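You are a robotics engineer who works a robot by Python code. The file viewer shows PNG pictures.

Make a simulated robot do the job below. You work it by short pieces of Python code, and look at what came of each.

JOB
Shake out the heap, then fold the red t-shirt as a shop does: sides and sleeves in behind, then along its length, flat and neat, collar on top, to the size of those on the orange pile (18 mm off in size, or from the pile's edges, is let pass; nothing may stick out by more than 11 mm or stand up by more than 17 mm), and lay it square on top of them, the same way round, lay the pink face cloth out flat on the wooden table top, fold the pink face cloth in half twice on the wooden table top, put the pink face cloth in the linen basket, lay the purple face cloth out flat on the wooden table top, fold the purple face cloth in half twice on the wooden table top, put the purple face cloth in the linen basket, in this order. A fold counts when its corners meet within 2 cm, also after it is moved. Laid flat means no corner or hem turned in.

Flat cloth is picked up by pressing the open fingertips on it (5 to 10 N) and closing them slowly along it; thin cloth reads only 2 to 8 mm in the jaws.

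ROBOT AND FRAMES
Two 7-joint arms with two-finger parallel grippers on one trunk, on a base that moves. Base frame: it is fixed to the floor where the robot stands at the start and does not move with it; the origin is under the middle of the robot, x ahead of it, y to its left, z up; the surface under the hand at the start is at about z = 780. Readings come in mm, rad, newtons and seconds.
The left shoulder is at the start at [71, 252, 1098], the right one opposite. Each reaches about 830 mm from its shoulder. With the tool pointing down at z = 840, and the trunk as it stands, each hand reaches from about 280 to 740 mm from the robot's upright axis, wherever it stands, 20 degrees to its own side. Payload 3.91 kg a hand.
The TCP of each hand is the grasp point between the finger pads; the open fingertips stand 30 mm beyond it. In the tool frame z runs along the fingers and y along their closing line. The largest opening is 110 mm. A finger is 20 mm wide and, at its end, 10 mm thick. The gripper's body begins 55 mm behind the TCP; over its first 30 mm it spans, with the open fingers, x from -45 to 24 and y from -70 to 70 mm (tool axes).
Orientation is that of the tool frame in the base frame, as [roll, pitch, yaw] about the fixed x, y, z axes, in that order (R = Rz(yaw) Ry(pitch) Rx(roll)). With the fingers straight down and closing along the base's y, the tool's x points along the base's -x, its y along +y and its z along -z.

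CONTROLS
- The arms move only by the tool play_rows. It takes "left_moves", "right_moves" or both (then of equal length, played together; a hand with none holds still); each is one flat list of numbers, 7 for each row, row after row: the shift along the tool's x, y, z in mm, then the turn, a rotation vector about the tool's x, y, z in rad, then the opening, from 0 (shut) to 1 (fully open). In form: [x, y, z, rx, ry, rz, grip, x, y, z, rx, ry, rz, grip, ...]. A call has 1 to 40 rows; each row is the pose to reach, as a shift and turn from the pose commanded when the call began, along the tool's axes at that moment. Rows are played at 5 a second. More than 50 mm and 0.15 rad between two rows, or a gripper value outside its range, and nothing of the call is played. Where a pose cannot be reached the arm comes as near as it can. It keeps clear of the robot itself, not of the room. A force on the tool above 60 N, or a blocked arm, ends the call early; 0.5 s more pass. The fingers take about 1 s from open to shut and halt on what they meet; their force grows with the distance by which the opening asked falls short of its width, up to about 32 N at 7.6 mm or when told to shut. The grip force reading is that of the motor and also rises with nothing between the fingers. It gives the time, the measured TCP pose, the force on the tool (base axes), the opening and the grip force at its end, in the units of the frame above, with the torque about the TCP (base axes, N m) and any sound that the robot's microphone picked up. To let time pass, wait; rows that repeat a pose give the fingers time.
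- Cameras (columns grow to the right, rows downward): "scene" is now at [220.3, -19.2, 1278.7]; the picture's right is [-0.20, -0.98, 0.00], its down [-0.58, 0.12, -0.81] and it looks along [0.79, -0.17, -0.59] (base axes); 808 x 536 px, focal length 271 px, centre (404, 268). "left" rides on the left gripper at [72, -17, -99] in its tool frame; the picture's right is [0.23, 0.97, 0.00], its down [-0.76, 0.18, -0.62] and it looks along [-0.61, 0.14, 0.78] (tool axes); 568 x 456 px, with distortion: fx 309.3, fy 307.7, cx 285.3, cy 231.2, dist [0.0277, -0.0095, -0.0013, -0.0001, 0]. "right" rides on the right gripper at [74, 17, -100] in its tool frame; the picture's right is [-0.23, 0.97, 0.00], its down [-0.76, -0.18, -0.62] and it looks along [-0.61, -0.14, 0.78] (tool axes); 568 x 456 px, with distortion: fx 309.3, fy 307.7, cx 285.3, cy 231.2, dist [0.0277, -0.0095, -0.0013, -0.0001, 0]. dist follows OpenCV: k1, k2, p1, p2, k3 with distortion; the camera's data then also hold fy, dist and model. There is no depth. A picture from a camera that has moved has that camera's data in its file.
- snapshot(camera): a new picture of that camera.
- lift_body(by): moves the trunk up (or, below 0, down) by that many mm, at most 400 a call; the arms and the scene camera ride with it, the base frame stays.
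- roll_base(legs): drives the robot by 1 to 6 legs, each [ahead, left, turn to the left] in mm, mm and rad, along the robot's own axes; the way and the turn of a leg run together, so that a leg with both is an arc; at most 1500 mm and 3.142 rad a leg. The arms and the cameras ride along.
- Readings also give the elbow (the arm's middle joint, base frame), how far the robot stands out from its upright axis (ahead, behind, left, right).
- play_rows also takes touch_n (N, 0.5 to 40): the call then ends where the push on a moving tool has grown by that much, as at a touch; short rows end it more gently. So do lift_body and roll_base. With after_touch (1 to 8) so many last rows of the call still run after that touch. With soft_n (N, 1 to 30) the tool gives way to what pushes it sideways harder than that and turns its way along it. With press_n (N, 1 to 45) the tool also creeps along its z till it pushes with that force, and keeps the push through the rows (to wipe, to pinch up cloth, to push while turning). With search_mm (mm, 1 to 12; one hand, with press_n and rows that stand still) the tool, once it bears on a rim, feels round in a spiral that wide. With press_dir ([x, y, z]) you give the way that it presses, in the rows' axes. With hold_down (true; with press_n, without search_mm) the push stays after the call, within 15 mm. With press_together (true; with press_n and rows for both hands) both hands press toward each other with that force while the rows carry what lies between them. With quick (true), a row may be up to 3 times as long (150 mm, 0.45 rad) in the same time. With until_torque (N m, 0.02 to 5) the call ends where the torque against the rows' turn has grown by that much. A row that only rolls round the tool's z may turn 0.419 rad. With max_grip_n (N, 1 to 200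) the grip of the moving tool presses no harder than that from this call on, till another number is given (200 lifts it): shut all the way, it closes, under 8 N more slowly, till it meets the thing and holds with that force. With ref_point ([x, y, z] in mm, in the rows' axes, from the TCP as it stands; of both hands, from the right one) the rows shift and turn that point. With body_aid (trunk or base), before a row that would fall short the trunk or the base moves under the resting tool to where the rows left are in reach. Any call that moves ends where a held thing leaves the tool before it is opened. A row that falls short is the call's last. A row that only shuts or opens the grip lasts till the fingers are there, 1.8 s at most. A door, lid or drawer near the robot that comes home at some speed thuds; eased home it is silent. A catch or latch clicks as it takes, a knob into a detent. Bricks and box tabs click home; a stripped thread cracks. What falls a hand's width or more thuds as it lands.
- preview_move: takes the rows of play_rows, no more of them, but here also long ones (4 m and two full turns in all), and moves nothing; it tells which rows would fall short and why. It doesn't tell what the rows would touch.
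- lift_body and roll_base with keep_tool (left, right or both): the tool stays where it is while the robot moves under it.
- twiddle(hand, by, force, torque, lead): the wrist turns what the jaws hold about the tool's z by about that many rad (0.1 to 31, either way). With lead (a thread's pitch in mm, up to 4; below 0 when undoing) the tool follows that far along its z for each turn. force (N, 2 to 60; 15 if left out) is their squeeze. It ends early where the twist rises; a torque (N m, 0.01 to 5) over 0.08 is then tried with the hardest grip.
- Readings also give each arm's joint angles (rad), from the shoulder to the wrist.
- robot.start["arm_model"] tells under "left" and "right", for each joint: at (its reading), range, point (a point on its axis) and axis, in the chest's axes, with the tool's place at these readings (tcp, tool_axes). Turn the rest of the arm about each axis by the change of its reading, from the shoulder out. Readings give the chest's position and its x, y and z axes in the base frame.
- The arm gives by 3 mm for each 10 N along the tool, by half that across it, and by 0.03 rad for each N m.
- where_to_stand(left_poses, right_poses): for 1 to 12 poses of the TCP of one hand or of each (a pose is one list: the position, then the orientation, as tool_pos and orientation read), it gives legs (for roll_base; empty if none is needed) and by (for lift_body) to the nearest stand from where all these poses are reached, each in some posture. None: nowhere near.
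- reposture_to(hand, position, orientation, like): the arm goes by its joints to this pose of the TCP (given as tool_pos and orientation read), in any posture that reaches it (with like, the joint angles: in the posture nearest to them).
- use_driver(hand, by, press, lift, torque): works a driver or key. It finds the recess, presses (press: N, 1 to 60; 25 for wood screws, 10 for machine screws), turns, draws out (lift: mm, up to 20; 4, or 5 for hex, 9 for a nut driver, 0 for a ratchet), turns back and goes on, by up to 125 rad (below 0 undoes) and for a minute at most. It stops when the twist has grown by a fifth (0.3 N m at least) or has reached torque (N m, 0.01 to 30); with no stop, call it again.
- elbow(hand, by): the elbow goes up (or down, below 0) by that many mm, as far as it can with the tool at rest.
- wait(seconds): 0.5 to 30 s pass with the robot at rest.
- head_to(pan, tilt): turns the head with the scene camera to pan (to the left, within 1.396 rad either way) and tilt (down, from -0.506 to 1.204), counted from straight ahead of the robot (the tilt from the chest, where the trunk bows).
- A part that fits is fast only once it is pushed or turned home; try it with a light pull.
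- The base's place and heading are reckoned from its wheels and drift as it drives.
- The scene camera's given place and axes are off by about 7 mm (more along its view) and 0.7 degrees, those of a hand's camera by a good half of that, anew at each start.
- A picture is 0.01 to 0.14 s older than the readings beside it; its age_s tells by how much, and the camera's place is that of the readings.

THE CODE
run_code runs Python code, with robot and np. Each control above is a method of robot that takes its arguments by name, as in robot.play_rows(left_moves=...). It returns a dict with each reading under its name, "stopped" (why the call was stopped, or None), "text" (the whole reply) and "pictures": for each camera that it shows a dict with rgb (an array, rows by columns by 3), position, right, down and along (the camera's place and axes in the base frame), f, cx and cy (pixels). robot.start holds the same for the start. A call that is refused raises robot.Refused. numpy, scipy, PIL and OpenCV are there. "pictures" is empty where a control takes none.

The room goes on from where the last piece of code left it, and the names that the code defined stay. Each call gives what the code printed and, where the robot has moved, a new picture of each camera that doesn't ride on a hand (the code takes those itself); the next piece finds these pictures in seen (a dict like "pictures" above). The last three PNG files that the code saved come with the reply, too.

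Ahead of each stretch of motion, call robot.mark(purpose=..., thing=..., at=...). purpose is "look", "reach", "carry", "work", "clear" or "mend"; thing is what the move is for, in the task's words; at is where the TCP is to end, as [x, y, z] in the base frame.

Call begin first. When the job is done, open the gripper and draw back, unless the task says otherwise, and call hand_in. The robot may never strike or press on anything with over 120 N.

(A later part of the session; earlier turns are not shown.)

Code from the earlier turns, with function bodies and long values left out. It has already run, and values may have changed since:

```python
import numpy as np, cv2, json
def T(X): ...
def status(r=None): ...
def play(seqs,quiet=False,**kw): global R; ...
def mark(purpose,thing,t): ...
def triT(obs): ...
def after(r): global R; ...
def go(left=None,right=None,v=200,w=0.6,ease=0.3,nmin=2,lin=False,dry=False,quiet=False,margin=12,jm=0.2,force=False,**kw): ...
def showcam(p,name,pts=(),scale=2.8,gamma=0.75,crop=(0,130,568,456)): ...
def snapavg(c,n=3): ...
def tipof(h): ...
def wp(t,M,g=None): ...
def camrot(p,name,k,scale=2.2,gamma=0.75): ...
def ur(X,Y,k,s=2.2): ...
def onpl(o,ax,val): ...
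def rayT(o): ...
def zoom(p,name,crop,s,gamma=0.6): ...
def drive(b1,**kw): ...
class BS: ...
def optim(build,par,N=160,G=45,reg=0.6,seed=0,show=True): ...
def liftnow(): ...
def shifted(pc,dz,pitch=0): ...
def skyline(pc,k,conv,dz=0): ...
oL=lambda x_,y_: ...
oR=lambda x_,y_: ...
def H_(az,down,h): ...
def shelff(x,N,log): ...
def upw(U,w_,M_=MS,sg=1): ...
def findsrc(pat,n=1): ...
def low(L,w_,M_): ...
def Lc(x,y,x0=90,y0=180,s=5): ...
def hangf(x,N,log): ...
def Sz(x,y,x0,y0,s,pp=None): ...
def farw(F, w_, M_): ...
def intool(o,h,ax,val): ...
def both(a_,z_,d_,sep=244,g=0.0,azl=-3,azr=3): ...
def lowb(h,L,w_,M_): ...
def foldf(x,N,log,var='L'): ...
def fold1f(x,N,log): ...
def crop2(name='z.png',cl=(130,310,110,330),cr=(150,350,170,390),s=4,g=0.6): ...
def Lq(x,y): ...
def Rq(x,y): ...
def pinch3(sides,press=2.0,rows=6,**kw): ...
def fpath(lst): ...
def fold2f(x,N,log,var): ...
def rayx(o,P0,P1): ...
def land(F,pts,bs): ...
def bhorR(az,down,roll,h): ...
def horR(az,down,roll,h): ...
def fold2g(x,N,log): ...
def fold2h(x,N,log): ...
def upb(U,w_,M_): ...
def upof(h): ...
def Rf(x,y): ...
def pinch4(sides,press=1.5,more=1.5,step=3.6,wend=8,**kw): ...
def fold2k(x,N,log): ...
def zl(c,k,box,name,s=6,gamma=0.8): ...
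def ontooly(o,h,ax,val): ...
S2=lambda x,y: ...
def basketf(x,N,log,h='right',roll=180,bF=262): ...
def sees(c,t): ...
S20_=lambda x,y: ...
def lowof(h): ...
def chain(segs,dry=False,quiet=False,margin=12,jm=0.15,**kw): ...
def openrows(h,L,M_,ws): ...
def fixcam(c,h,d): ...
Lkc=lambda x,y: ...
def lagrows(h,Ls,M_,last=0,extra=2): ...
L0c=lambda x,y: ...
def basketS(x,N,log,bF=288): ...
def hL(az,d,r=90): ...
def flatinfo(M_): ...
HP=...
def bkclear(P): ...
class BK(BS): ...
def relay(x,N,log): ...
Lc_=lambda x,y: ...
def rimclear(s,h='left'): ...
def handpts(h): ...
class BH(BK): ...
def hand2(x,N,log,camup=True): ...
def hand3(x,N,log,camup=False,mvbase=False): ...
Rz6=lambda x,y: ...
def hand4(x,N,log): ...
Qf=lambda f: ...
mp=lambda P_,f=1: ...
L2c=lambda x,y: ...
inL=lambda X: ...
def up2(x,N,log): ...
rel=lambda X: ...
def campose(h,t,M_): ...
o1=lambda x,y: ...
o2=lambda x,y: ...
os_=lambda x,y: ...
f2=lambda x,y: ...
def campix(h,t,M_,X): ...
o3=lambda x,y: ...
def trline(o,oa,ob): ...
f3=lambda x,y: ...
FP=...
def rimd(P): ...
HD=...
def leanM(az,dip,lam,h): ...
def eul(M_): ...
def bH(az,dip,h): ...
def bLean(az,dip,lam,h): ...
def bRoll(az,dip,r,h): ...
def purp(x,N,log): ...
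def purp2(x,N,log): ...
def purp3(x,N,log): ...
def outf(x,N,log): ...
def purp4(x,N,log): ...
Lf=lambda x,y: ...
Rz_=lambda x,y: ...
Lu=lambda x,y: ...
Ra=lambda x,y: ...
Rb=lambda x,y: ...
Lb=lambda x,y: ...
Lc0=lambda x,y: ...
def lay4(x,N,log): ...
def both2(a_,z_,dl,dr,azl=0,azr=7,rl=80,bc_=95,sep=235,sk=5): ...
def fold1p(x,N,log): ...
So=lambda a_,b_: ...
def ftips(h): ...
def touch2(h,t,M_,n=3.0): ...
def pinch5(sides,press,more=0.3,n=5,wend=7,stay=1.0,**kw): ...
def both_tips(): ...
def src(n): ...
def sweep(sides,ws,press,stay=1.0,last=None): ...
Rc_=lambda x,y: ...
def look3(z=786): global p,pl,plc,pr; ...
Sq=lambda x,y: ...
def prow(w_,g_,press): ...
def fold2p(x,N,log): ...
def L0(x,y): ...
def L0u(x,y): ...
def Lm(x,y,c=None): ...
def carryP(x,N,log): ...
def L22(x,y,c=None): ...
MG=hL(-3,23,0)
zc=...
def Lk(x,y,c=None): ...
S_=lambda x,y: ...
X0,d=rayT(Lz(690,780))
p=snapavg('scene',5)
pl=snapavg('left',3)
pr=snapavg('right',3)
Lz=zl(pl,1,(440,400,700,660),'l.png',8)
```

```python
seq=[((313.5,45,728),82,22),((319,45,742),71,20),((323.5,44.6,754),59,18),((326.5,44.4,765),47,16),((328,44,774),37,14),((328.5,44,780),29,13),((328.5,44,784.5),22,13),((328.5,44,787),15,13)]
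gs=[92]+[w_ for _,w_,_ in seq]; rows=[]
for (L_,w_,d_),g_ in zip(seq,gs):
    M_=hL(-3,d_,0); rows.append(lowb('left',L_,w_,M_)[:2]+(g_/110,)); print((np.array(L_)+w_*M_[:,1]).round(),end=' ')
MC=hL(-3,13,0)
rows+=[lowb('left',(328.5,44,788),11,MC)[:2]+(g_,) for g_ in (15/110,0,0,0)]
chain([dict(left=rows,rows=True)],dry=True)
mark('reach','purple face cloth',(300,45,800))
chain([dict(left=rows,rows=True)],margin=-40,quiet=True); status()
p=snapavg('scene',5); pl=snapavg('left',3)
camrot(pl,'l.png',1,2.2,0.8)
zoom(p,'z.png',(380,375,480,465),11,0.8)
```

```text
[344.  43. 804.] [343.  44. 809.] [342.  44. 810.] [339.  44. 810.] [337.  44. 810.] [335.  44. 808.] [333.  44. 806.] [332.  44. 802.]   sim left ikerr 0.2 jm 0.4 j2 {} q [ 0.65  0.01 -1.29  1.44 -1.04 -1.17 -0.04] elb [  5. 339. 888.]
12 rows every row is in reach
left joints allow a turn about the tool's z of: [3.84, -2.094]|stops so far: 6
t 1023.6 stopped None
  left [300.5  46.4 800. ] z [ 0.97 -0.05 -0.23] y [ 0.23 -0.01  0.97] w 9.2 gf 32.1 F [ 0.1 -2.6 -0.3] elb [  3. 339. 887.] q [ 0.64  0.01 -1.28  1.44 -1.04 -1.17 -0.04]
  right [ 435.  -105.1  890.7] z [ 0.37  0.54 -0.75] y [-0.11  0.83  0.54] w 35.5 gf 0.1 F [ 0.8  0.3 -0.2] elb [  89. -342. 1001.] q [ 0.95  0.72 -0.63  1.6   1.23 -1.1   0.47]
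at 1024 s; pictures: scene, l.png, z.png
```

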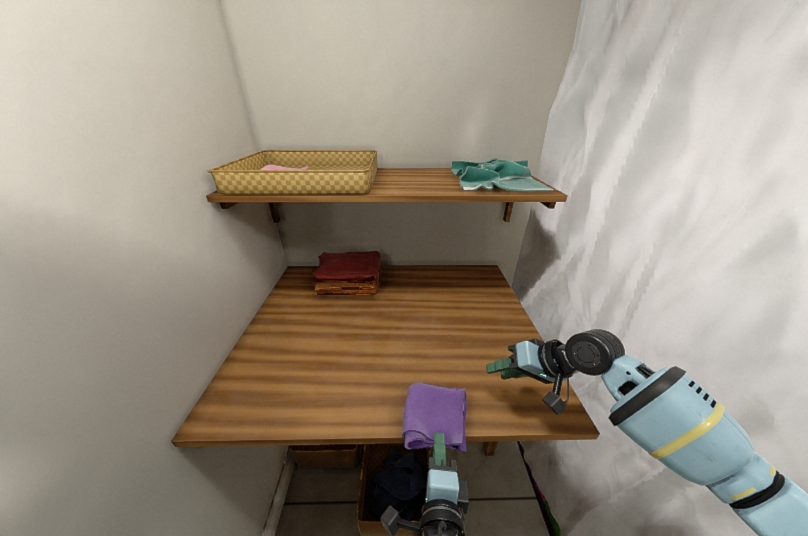

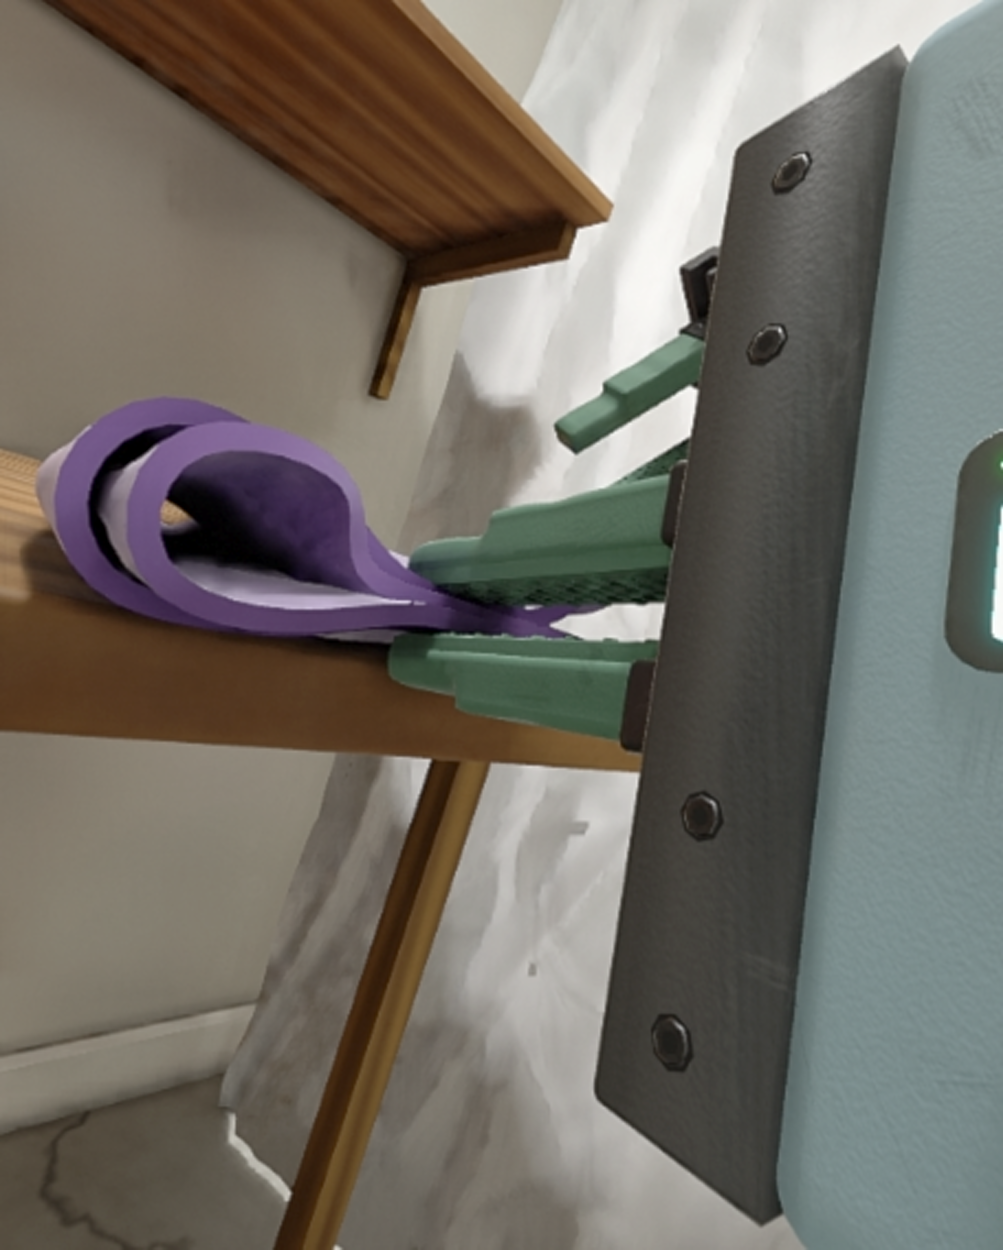

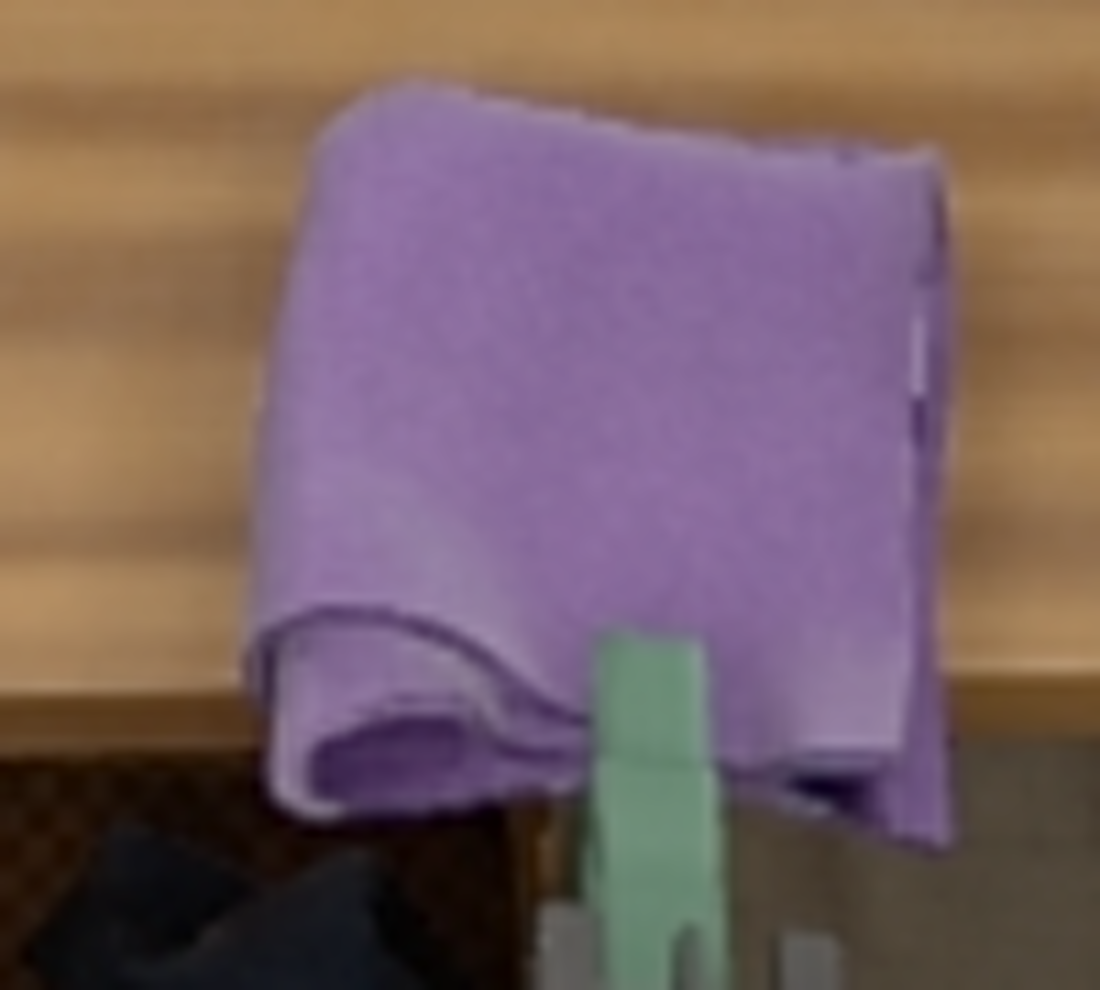

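```python
pl=snapavg('left',8); Lz=zl(pl,1,(260,500,640,720),'l.png',6,0.55)
```

```text
at 1024 s; pictures: l.png
```

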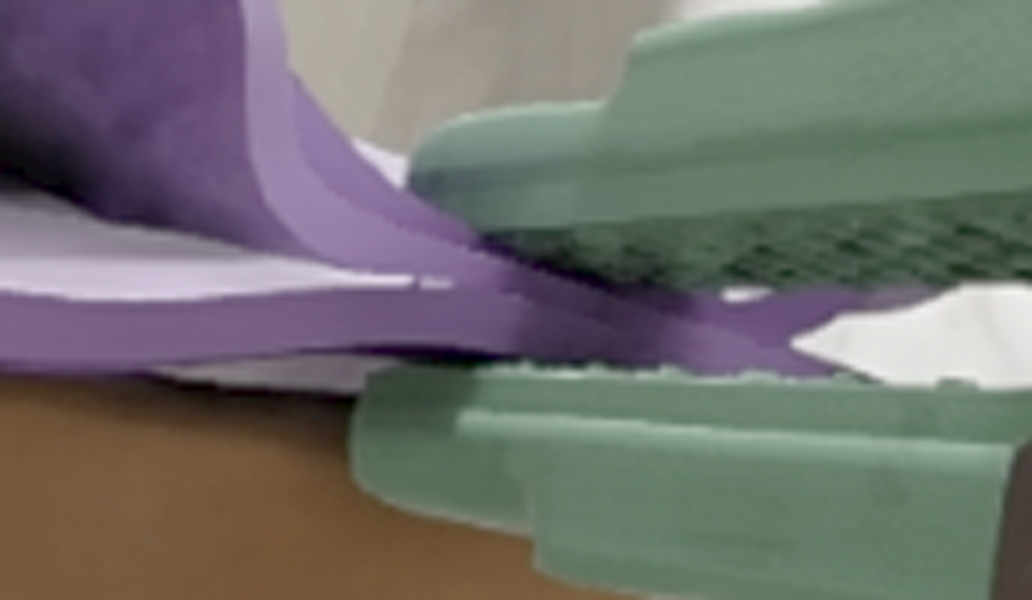

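```python
mark('carry','purple face cloth',(405,88,965))
go(left=[wp((338,44,830),hL(-3,16,0),0),wp((378,52,890),hL(-3,18,0),0),wp((432,88,958),hL(-2,16,0),0)],v=120,w=0.5,jm=0.15,margin=-10)
after(robot.lift_body(by=25))
p=snapavg('scene',4); pl=snapavg('left',3); pr=snapavg('right',2)
camrot(pl,'l.png',1,2.2,0.8)
zoom(p,'z.png',(330,270,490,420),6.5,0.8)
showcam(pr,'r.png',crop=(0,0,568,456),scale=2)
```

```text
sim left ikerr 0.1 jm 0.4 j2 {} q [ 0.88  0.04 -1.02  1.74 -0.59 -1.26 -0.54] elb [ 80. 354. 925.]
left joints allow a turn about the tool's z of: [3.84, -1.222]|stops so far: 6
t 1026.2 stopped None
  left [402.8  89.4 966.2] z [ 0.96 -0.03 -0.28] y [ 0.28 -0.01  0.96] w 9.2 gf 31.9 F [-0.  -2.4 -0.8] elb [ 83. 356. 927.] q [ 0.89  0.04 -1.03  1.74 -0.58 -1.27 -0.53]
  right [ 435.  -105.1  890.6] z [ 0.37  0.55 -0.75] y [-0.11  0.83  0.55] w 35.5 gf 0.1 F [ 0.7  0.4 -0.3] elb [  89. -342. 1001.] q [ 0.95  0.72 -0.63  1.6   1.23 -1.1   0.47]
t 1027.3 stopped None
  left [402.6  89.2 989.9] z [ 0.96 -0.03 -0.28] y [ 0.28 -0.01  0.96] w 9.2 gf 32.0 F [-0.5 -2.4 -0.7] elb [ 32. 318. 937.] q [ 0.67 -0.08 -0.84  1.68 -0.67 -1.11 -0.69]
  right [ 434.7 -105.3  914.8] z [ 0.37  0.55 -0.75] y [-0.11  0.83  0.55] w 35.5 gf 0.0 F [1.  0.5 0. ] elb [  79. -316. 1011.] q [ 0.84  0.61 -0.51  1.52  1.16 -1.18  0.39]
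base [-141.32  105.86] 0.035 [590.0, 280.0, 310.0, 510.0] chest [-132.23  108.03 1235.6 ] [ 0.97  0.03 -0.25] [-483.0, 31.0]
at 1028 s; pictures: scene, l.png, z.png, r.png
```

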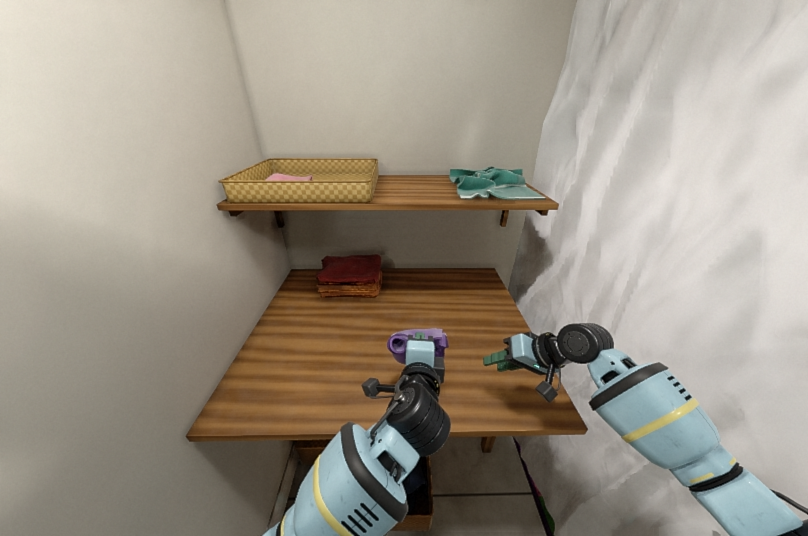

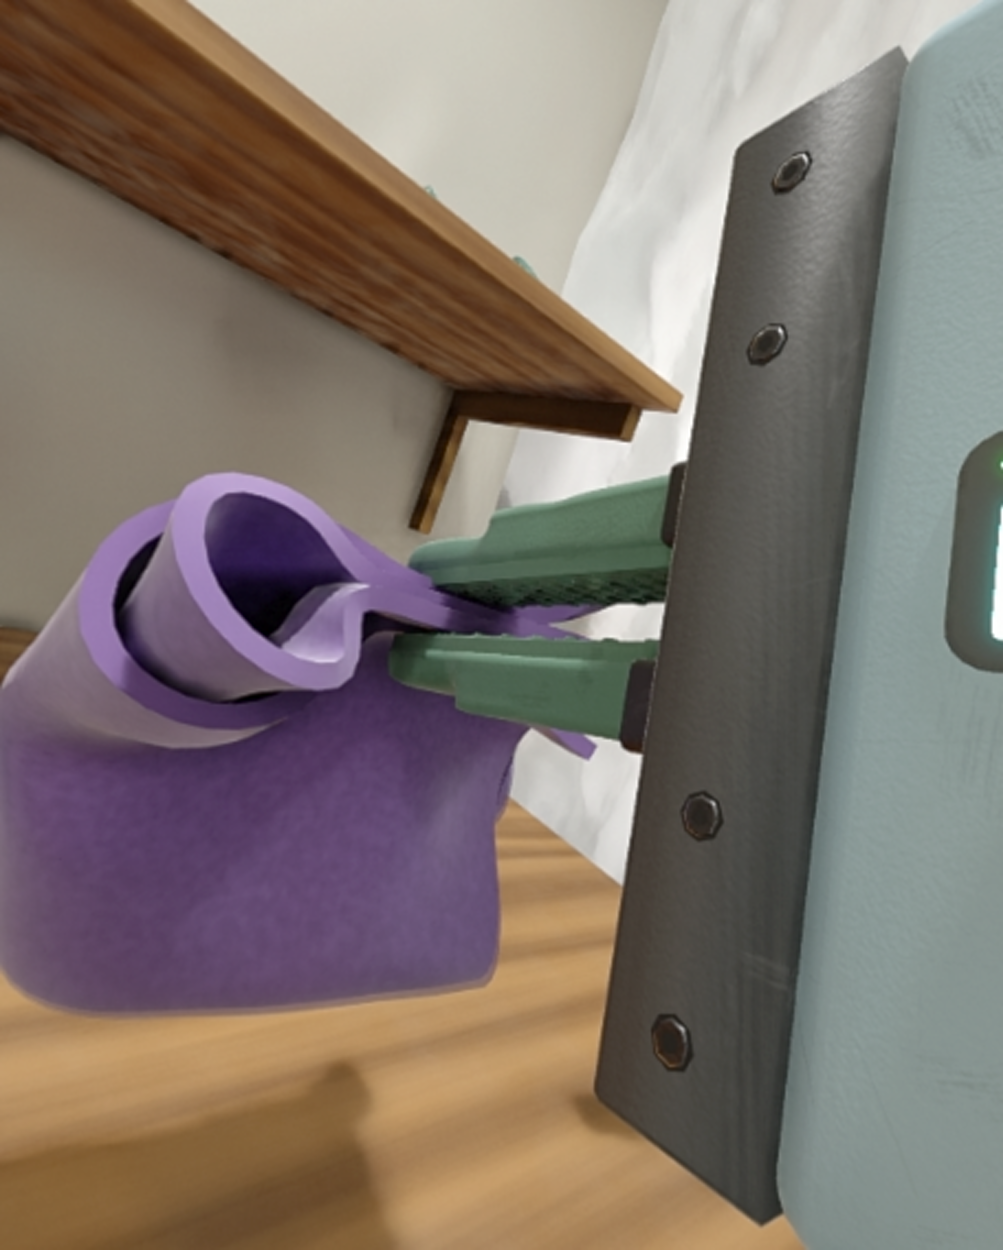

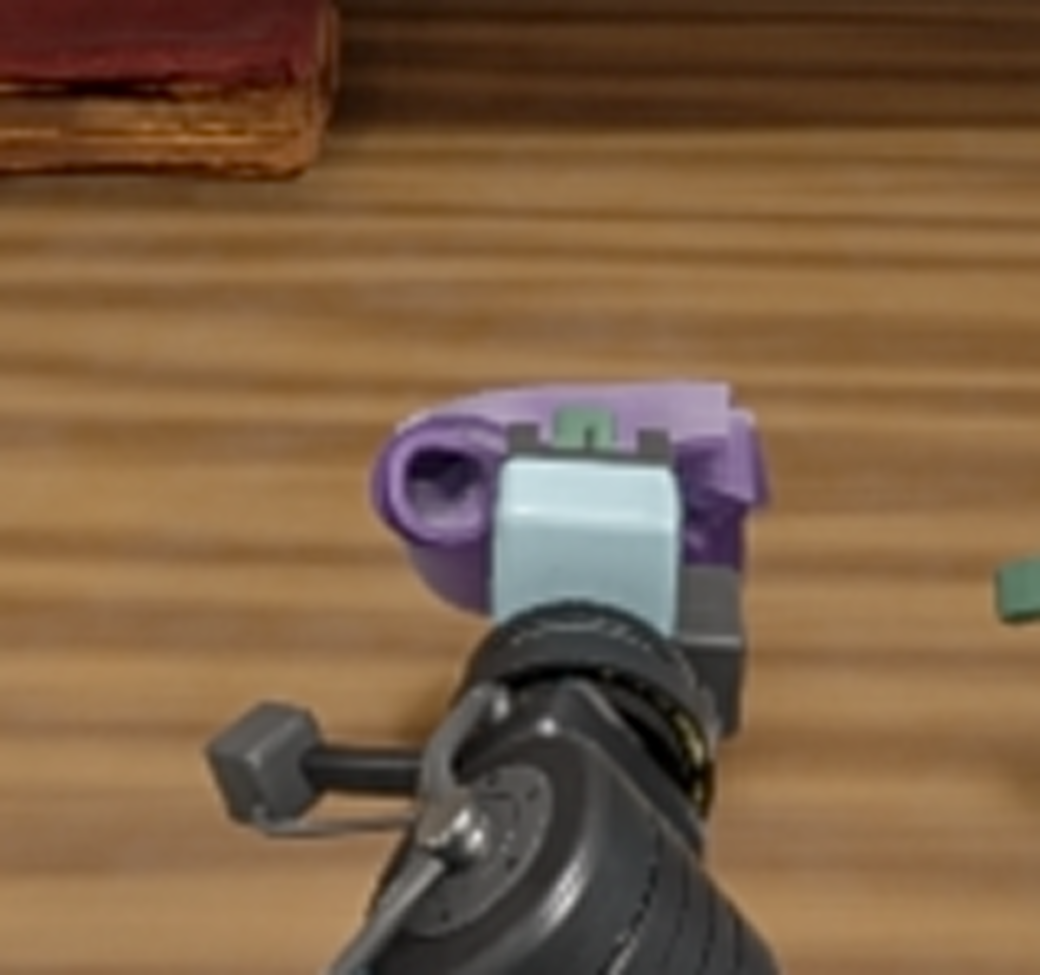

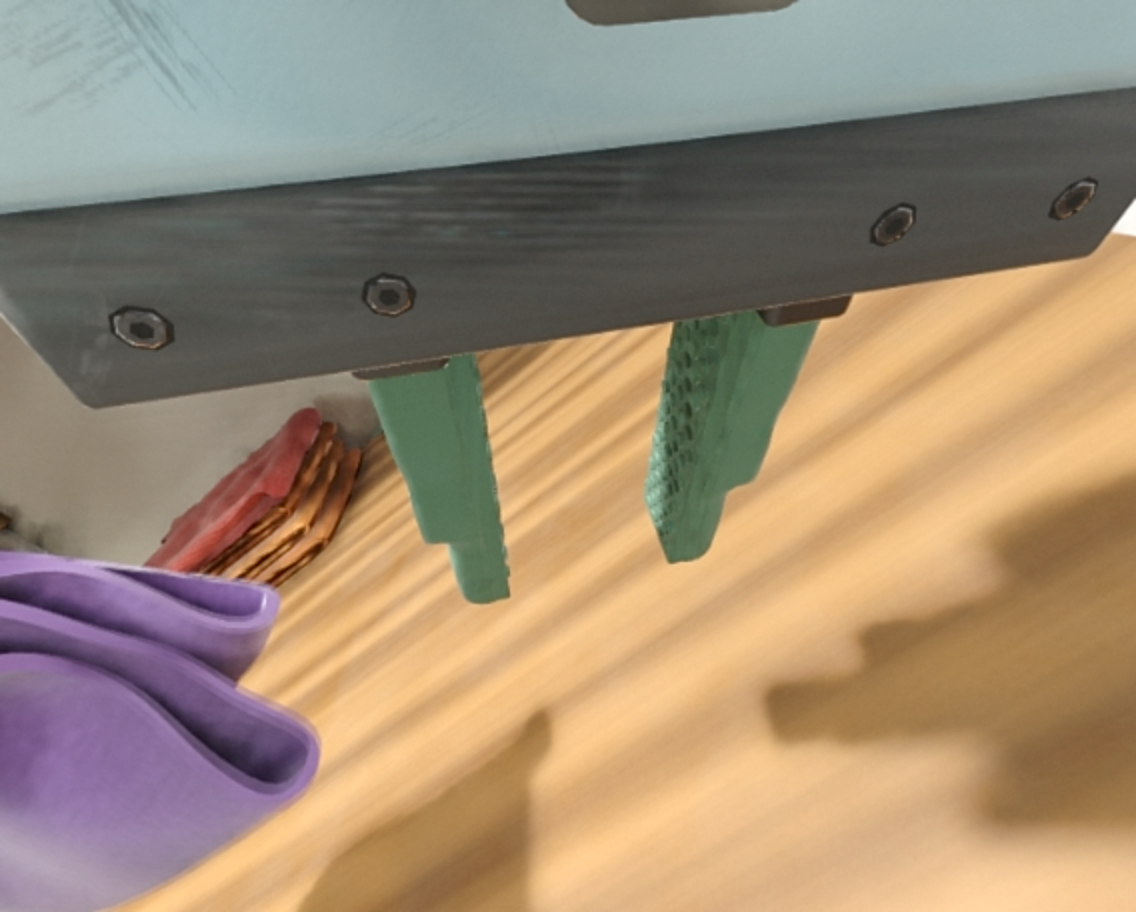

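```python
print('tip',tipof('left'))
print('low far-right corner',triT([Lk(488,985),Rf(292,795)]),triT([Lk(492,975),Rf(315,765)]))
print('left low',[onpl(Lk(70,1012),1,b_) for b_ in (130,145)], 'top far',triT([Lk(505,810),Rf(275,600)]))
def carryQ(x,N,log):
    s=BS(N,log=log); o=np.zeros(N); s.j4=0.15
    def q(): 
        if log: print('    q',s.q['left'][0].round(2))
    Hh=lambda az,d,r: bhorR(o+az,o+d,o+r,'left')
    s.move(((x['a1'],x['b1'],o+1180),Hh(x['az1'],x['d1'],0)),n=4); q()
    s.move(((x['a2'],x['b2'],o+1385),Hh(x['az2'],x['d2'],0)),n=4); q()
    s.base((o+68,x['bb'],o+1),n=3)
    s.move(((o+800,o+312,o+1378),Hh(3,11,0)),n=2); q()
    s.move(((o+898,o+315,o+1324),Hh(4,14,0)),n=3,score=False); q()
    s.move(((o+846,o+315,o+1277),Hh(4,32,0)),n=2,score=False); q()
    s.move(((o+798,o+315,o+1221),Hh(4,46,0)),n=3,score=False); q()
    s.move(((o+765,o+315,o+1282),Hh(4,42,0)),n=2); q()
    return s
par=dict(a1=(480,400,560),b1=(200,100,330),az1=(0,-25,15),d1=(12,0,30),a2=(520,450,560),b2=(305,200,360),az2=(2,-15,15),d2=(8,-10,20),bb=(110,55,150))
x=optim(carryQ,par,N=80,G=15,reg=1.5); print(liftnow())
```

```text
tip [431.45  88.25 981.6 ]
low far-right corner (array([435.3,  19.1, 878.8]), [3.6, 3.6]) (array([440.9,  13. , 877.8]), [4.0, 4.0])
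left low [array([444.1, 130. , 876.4]), array([390.9, 145. , 921.7])] top far (array([472.3,   0.4, 915.1]), [0.6, 0.6])
score 17.3 min 21.2 {'a1': 492.0, 'b1': 236.0, 'az1': -11.0, 'd1': 7.0, 'a2': 523.0, 'b2': 306.0, 'az2': 0.0, 'd2': 9.0, 'bb': 103.0}
  move {} Lelb [ 110.  440. 1005.] Relb [  79. -317. 1011.] tips [ 492.  236. 1180.] [446. -91. 893.]
    q [ 0.98  0.27 -0.53  1.95  0.03 -1.09 -1.05]
  move {} Lelb [ 196.  426. 1157.] Relb [  79. -317. 1011.] tips [ 523.  306. 1385.] [446. -91. 893.]
    q [ 1.51  0.21 -0.42  1.69  0.16 -1.45 -1.14]
  base {} Lelb [ 411.  418. 1157.] Relb [ 281. -324. 1011.] tips [ 736.  292. 1385.] [ 651. -104.  893.]
  move {} Lelb [ 418.  406. 1182.] Relb [ 281. -324. 1011.] tips [ 800.  312. 1378.] [ 651. -104.  893.]
    q [ 1.59  0.17 -0.43  1.38  0.11 -1.29 -1.15]
    q [ 1.73  0.06 -0.46  0.78  0.09 -0.92 -1.17]
    q [ 1.68  0.09 -0.43  0.97  0.21 -1.34 -1.23]
    q [ 1.6   0.11 -0.41  1.1   0.28 -1.63 -1.22]
  move {'ljm': 21, 'lfurn': 21} Lelb [ 421.  394. 1196.] Relb [ 281. -324. 1011.] tips [ 765.  315. 1282.] [ 651. -104.  893.]
    q [ 1.63  0.13 -0.4   1.27  0.28 -1.75 -1.2 ]
118.0
at 1028 s; pictures: none, as the robot has not moved
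```

```python
mark('carry','purple face cloth',(705,305,1390))
go(left=[wp((490,232,1180),hL(-8,10,0),0),wp((523,318,1385),hL(1,9,0),0)],v=190,w=0.5,ease=0.7,jm=0.15)
r_h=robot.head_to(pan=0.15,tilt=0.42)
drive((68,106,1.0))
print(tipof('left'),tipof('right'))
p=snapavg('scene',4); pl=snapavg('left',3); plc=fixcam(pl,'left',(4.5,0,2.3))
camrot(pl,'l.png',1,2.2,0.8)
```

```text
sim left ikerr 0.1 jm 0.33 j2 {} q [ 1.5   0.2  -0.38  1.69  0.13 -1.46 -1.17] elb [ 197.  425. 1153.]
left joints allow a turn about the tool's z of: [3.316, -1.745]|stops so far: 6
t 1031.5 stopped None
  left [ 493.1  317.5 1390.8] z [ 0.99  0.01 -0.15] y [0.15 0.   0.99] w 9.0 gf 32.1 F [-0.  -2.4 -1. ] elb [ 197.  430. 1155.] q [ 1.51  0.21 -0.4   1.7   0.15 -1.45 -1.16]
  right [ 434.7 -105.3  915.7] z [ 0.37  0.54 -0.75] y [-0.11  0.83  0.55] w 35.5 gf 0.1 F [ 0.8  0.6 -0.3] elb [  79. -316. 1011.] q [ 0.84  0.61 -0.51  1.53  1.16 -1.18  0.39]
t 1034.9 stopped None
  left [ 700.7  310.7 1390.5] z [ 0.99 -0.   -0.15] y [ 0.15 -0.    0.99] w 9.0 gf 31.7 F [-0.2 -2.6 -1. ] elb [ 406.  428. 1155.] q [ 1.5   0.21 -0.4   1.7   0.15 -1.45 -1.16]
  right [ 635.5 -110.9  915.9] z [ 0.38  0.54 -0.75] y [-0.1   0.83  0.55] w 35.5 gf 0.0 F [ 0.9  0.4 -0.3] elb [ 277. -315. 1011.] q [ 0.84  0.61 -0.51  1.53  1.16 -1.18  0.39]
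base [ 67.94 113.18] 0.021 [680.0, 280.0, 380.0, 510.0] chest [  72.03  111.73 1235.4 ] [ 0.97  0.02 -0.25] [-484.0, 31.0]
pose [ 67.9 113.2   1.2]
[ 730.35  310.64 1385.95] [646.85 -94.75 893.31]
at 1036 s; pictures: scene, l.png
```

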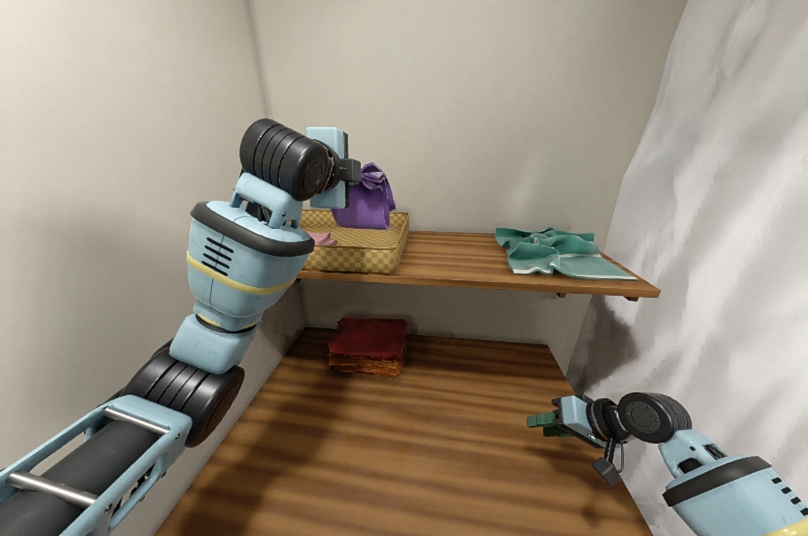

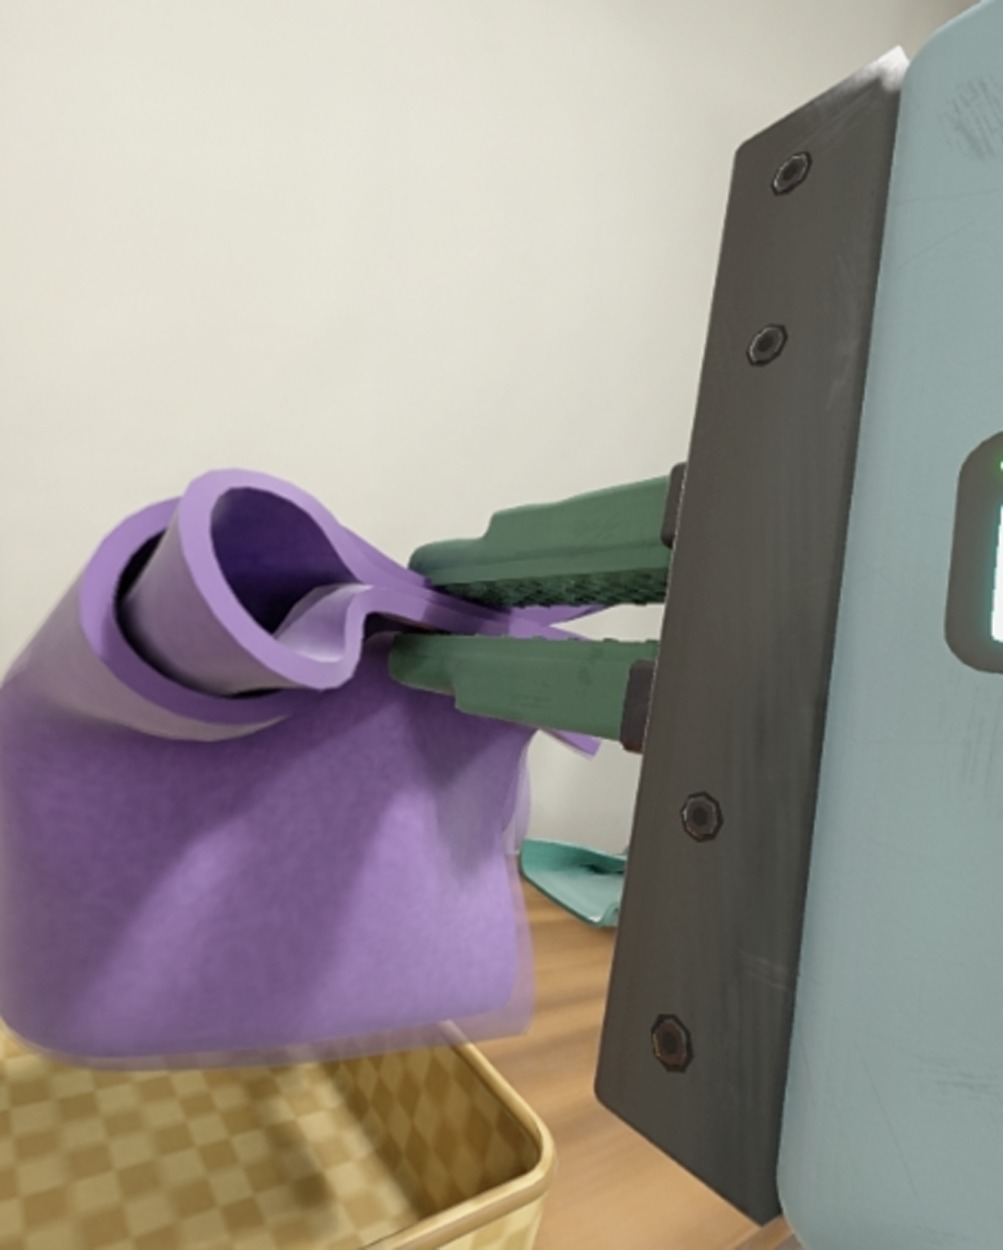

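```python
p=snapavg('scene',5); pl=snapavg('left',3); plc=fixcam(pl,'left',(4.5,0,2.3))
zoom(p,'z.png',(290,150,430,290),7.5,0.85)
camrot(pl,'l.png',1,2.2,0.8)
for z_ in (1246,): print('rim pts',[onpl(Lk(*q,c=plc),2,z_) for q in ((400,1243),(500,1192),(545,1165),(535,1110),(470,1040))])
print(T(p['position']))
```

```text
rim pts [array([ 714.7,  285.6, 1246. ]), array([ 717.8,  253.6, 1246. ]), array([ 720.7,  235.1, 1246. ]), array([ 738.6,  224. , 1246. ]), array([ 772.8,  226.5, 1246. ])]
[ 212.68  124.51 1435.6 ]
at 1038 s; pictures: z.png, l.png
```

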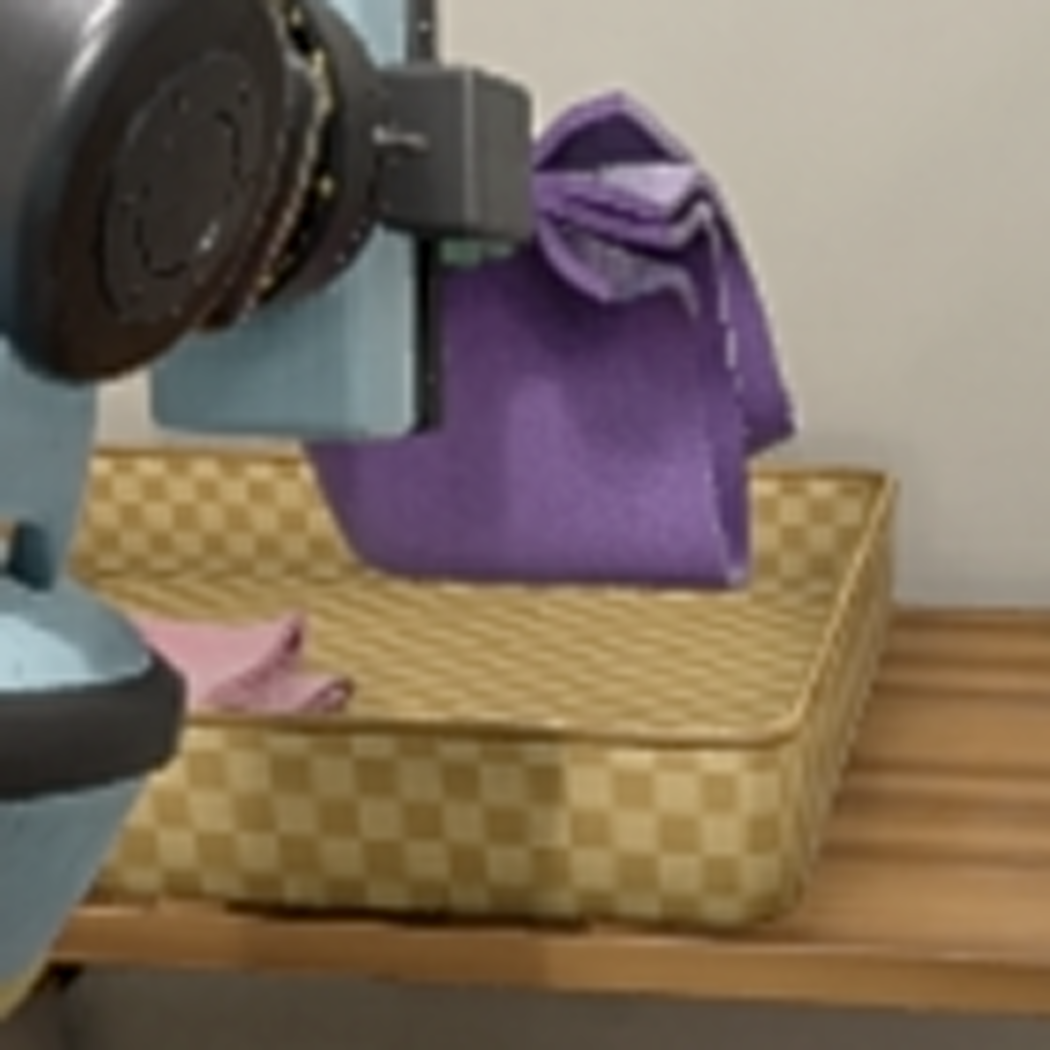

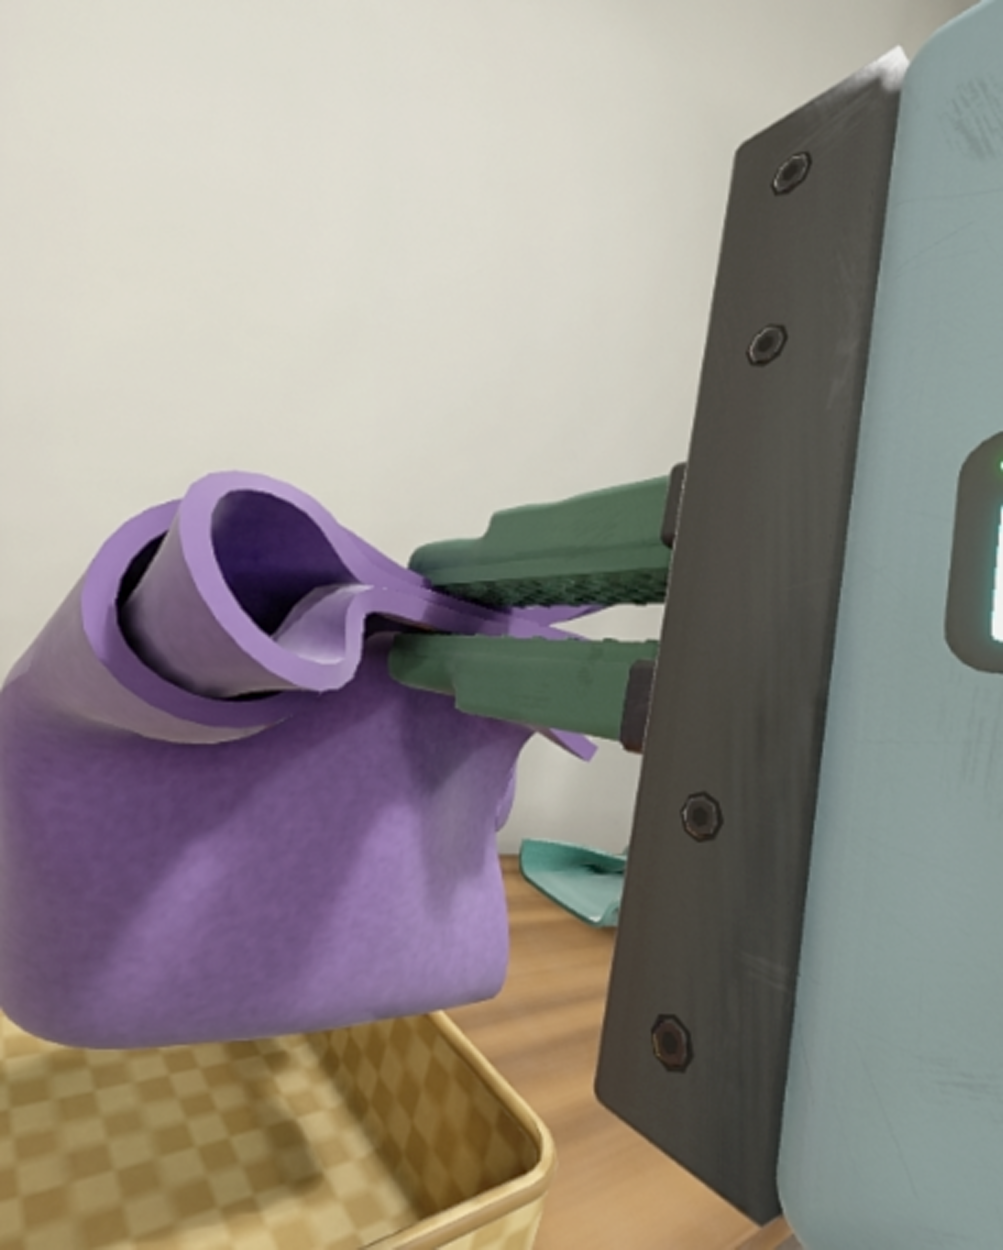

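```python
S_=lambda x,y: Sz(x,y,290,150,7.5)
print('pink low far corner',[onpl(S_(352,688),2,z_) for z_ in (1200,1206)],'top',[onpl(S_(300,620),2,z_) for z_ in (1220,1228)])
print('rim FR',onpl(S_(785,738),2,1246),'BR',onpl(S_(890,478),2,1246),'tri FR',triT([S_(785,738),Lk(546,1160,plc)]))
print('floor right foot',[onpl(Lk(*q,c=plc),2,1195) for q in ((330,1075),(385,1165),(415,1215))])
print('cloth: low right',triT([S_(740,585),Lk(500,992,plc)]),'top far',triT([S_(790,432),Lk(503,825,plc)]),'left low',triT([S_(385,570),Lk(75,1040,plc)]),tipof('left'))
bT=328
upw_=[wp((810,320,1376),hL(3,11,0),0),wp((898,bT,1322),hL(4,14,0),0)]
lay1=[wp((901,bT,1300),hL(4,15,0),0),wp((876,bT,1289),hL(4,22,0),0),wp((846,bT,1276),hL(4,32,0),0),wp((819,bT,1263),hL(4,41,0),0)]
lay2=[wp((805,bT,1248),hL(4,44,0),0),wp((800,bT,1231),hL(4,45,0),0),wp((797,bT,1221),hL(4,46,0),0)]
s=chain([dict(left=upw_,v=150,ease=0.5),dict(left=lay1+lay2,v=65)],dry=True)
print([int(rimd(p_+HD@M_.T).min()) for p_,M_,_ in s['left']]); print([int(rimd(p_+FP@M_.T).min()) for p_,M_,_ in s['left']])
print([int((p_+HP@M_.T)[:,2].min()) for p_,M_,_ in s['left']])
```

```text
pink low far corner [array([ 870.8,  419.4, 1200. ]), array([ 854.1,  411.9, 1206. ])] top [array([ 884.7,  443.1, 1220. ]), array([ 859.7,  431.3, 1228. ])]
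rim FR [ 723.8  229.9 1246. ] BR [1039.7  249.6 1246. ] tri FR (array([ 724.5,  230.6, 1244.7]), [1.1, 1.1])
floor right foot [array([ 832.3,  240.1, 1195. ]), array([ 785.6,  237.9, 1195. ]), array([ 764.7,  237. , 1195. ])]
cloth: low right (array([ 744.6,  246.5, 1282.1]), [0.1, 0.1]) top far (array([ 773.7,  237.6, 1320.4]), [1.7, 1.7]) left low (array([ 756.6,  354.9, 1277.1]), [0.7, 0.7]) [ 730.35  310.64 1385.95]
  sim left ikerr 0.3 jm 0.39 j6 {'shelf': (44, 'body'), 'basket': (-24, 'body')} q [ 1.61  0.11 -0.4   1.09  0.27 -1.62 -1.24] elb [ 417.  394. 1186.]
22 rows every row is in reach
[107, 96, 83, 74, 71, 64, 54, 49, 48, 45, 38, 34, 27, 27, 25, 20, 16, 17, 17, 13, 8, 6]
[126, 124, 121, 118, 117, 115, 115, 117, 118, 116, 111, 106, 93, 83, 74, 66, 59, 50, 39, 27, 18, 15]
[1329, 1329, 1327, 1323, 1317, 1305, 1289, 1278, 1274, 1269, 1257, 1254, 1255, 1257, 1260, 1262, 1265, 1264, 1257, 1247, 1236, 1233]
at 1038 s; pictures: scene
```

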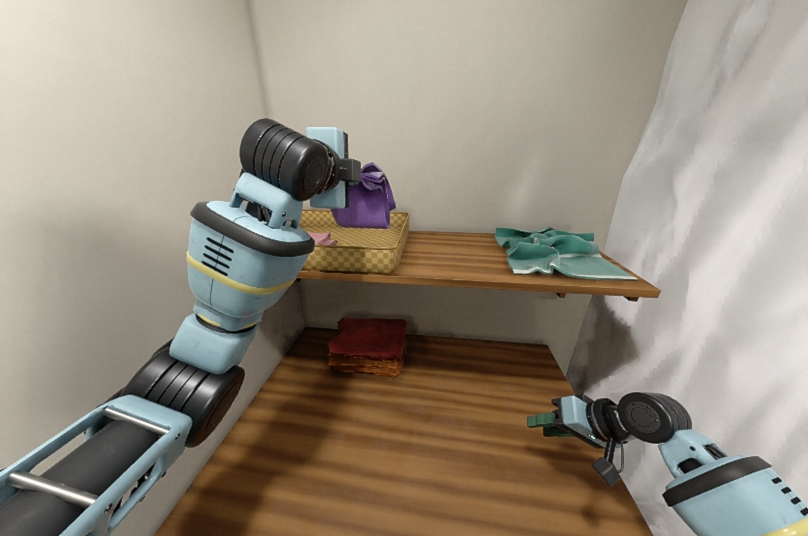

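```python
bT=323
upw_=[wp((810,318,1376),hL(3,11,0),0),wp((892,bT,1326),hL(4,14,0),0)]
lay1=[wp((899,bT,1302),hL(4,15,0),0),wp((876,bT,1289),hL(4,22,0),0),wp((846,bT,1276),hL(4,32,0),0),wp((819,bT,1263),hL(4,41,0),0)]
mark('carry','purple face cloth',(796,321,1283))
chain([dict(left=upw_,v=130,ease=0.5)],jm=0.15,margin=-30,quiet=True)
pl=snapavg('left',1); camrot(pl,'l0.png',1,2.2,0.8)
go(left=lay1,v=60,w=0.5,jm=0.15,margin=-30,quiet=True); status()
p=snapavg('scene',4); pl=snapavg('left',3); plc=fixcam(pl,'left',(4.5,0,2.3))
zoom(p,'z.png',(290,150,430,290),7.5,0.85)
camrot(pl,'l.png',1,2.2,0.8)
```

```text
left joints allow a turn about the tool's z of: [2.269, -3.665]|stops so far: 6
left joints allow a turn about the tool's z of: [1.92, -4.014]|stops so far: 6
t 1043.3 stopped None
  left [ 797.5  321.7 1283.2] z [ 0.75  0.05 -0.66] y [0.66 0.04 0.75] w 9.0 gf 32.1 F [ 0.5 -1.6  0.1] elb [ 421.  384. 1220.] q [ 1.71  0.08 -0.41  0.96  0.26 -1.51 -1.25]
  right [ 636.1 -110.9  915.6] z [ 0.38  0.54 -0.75] y [-0.1   0.83  0.55] w 35.5 gf 0.1 F [ 1.1  0.5 -0.4] elb [ 277. -315. 1011.] q [ 0.84  0.61 -0.51  1.53  1.16 -1.18  0.39]
at 1043 s; pictures: scene, l0.png, z.png, l.png
```

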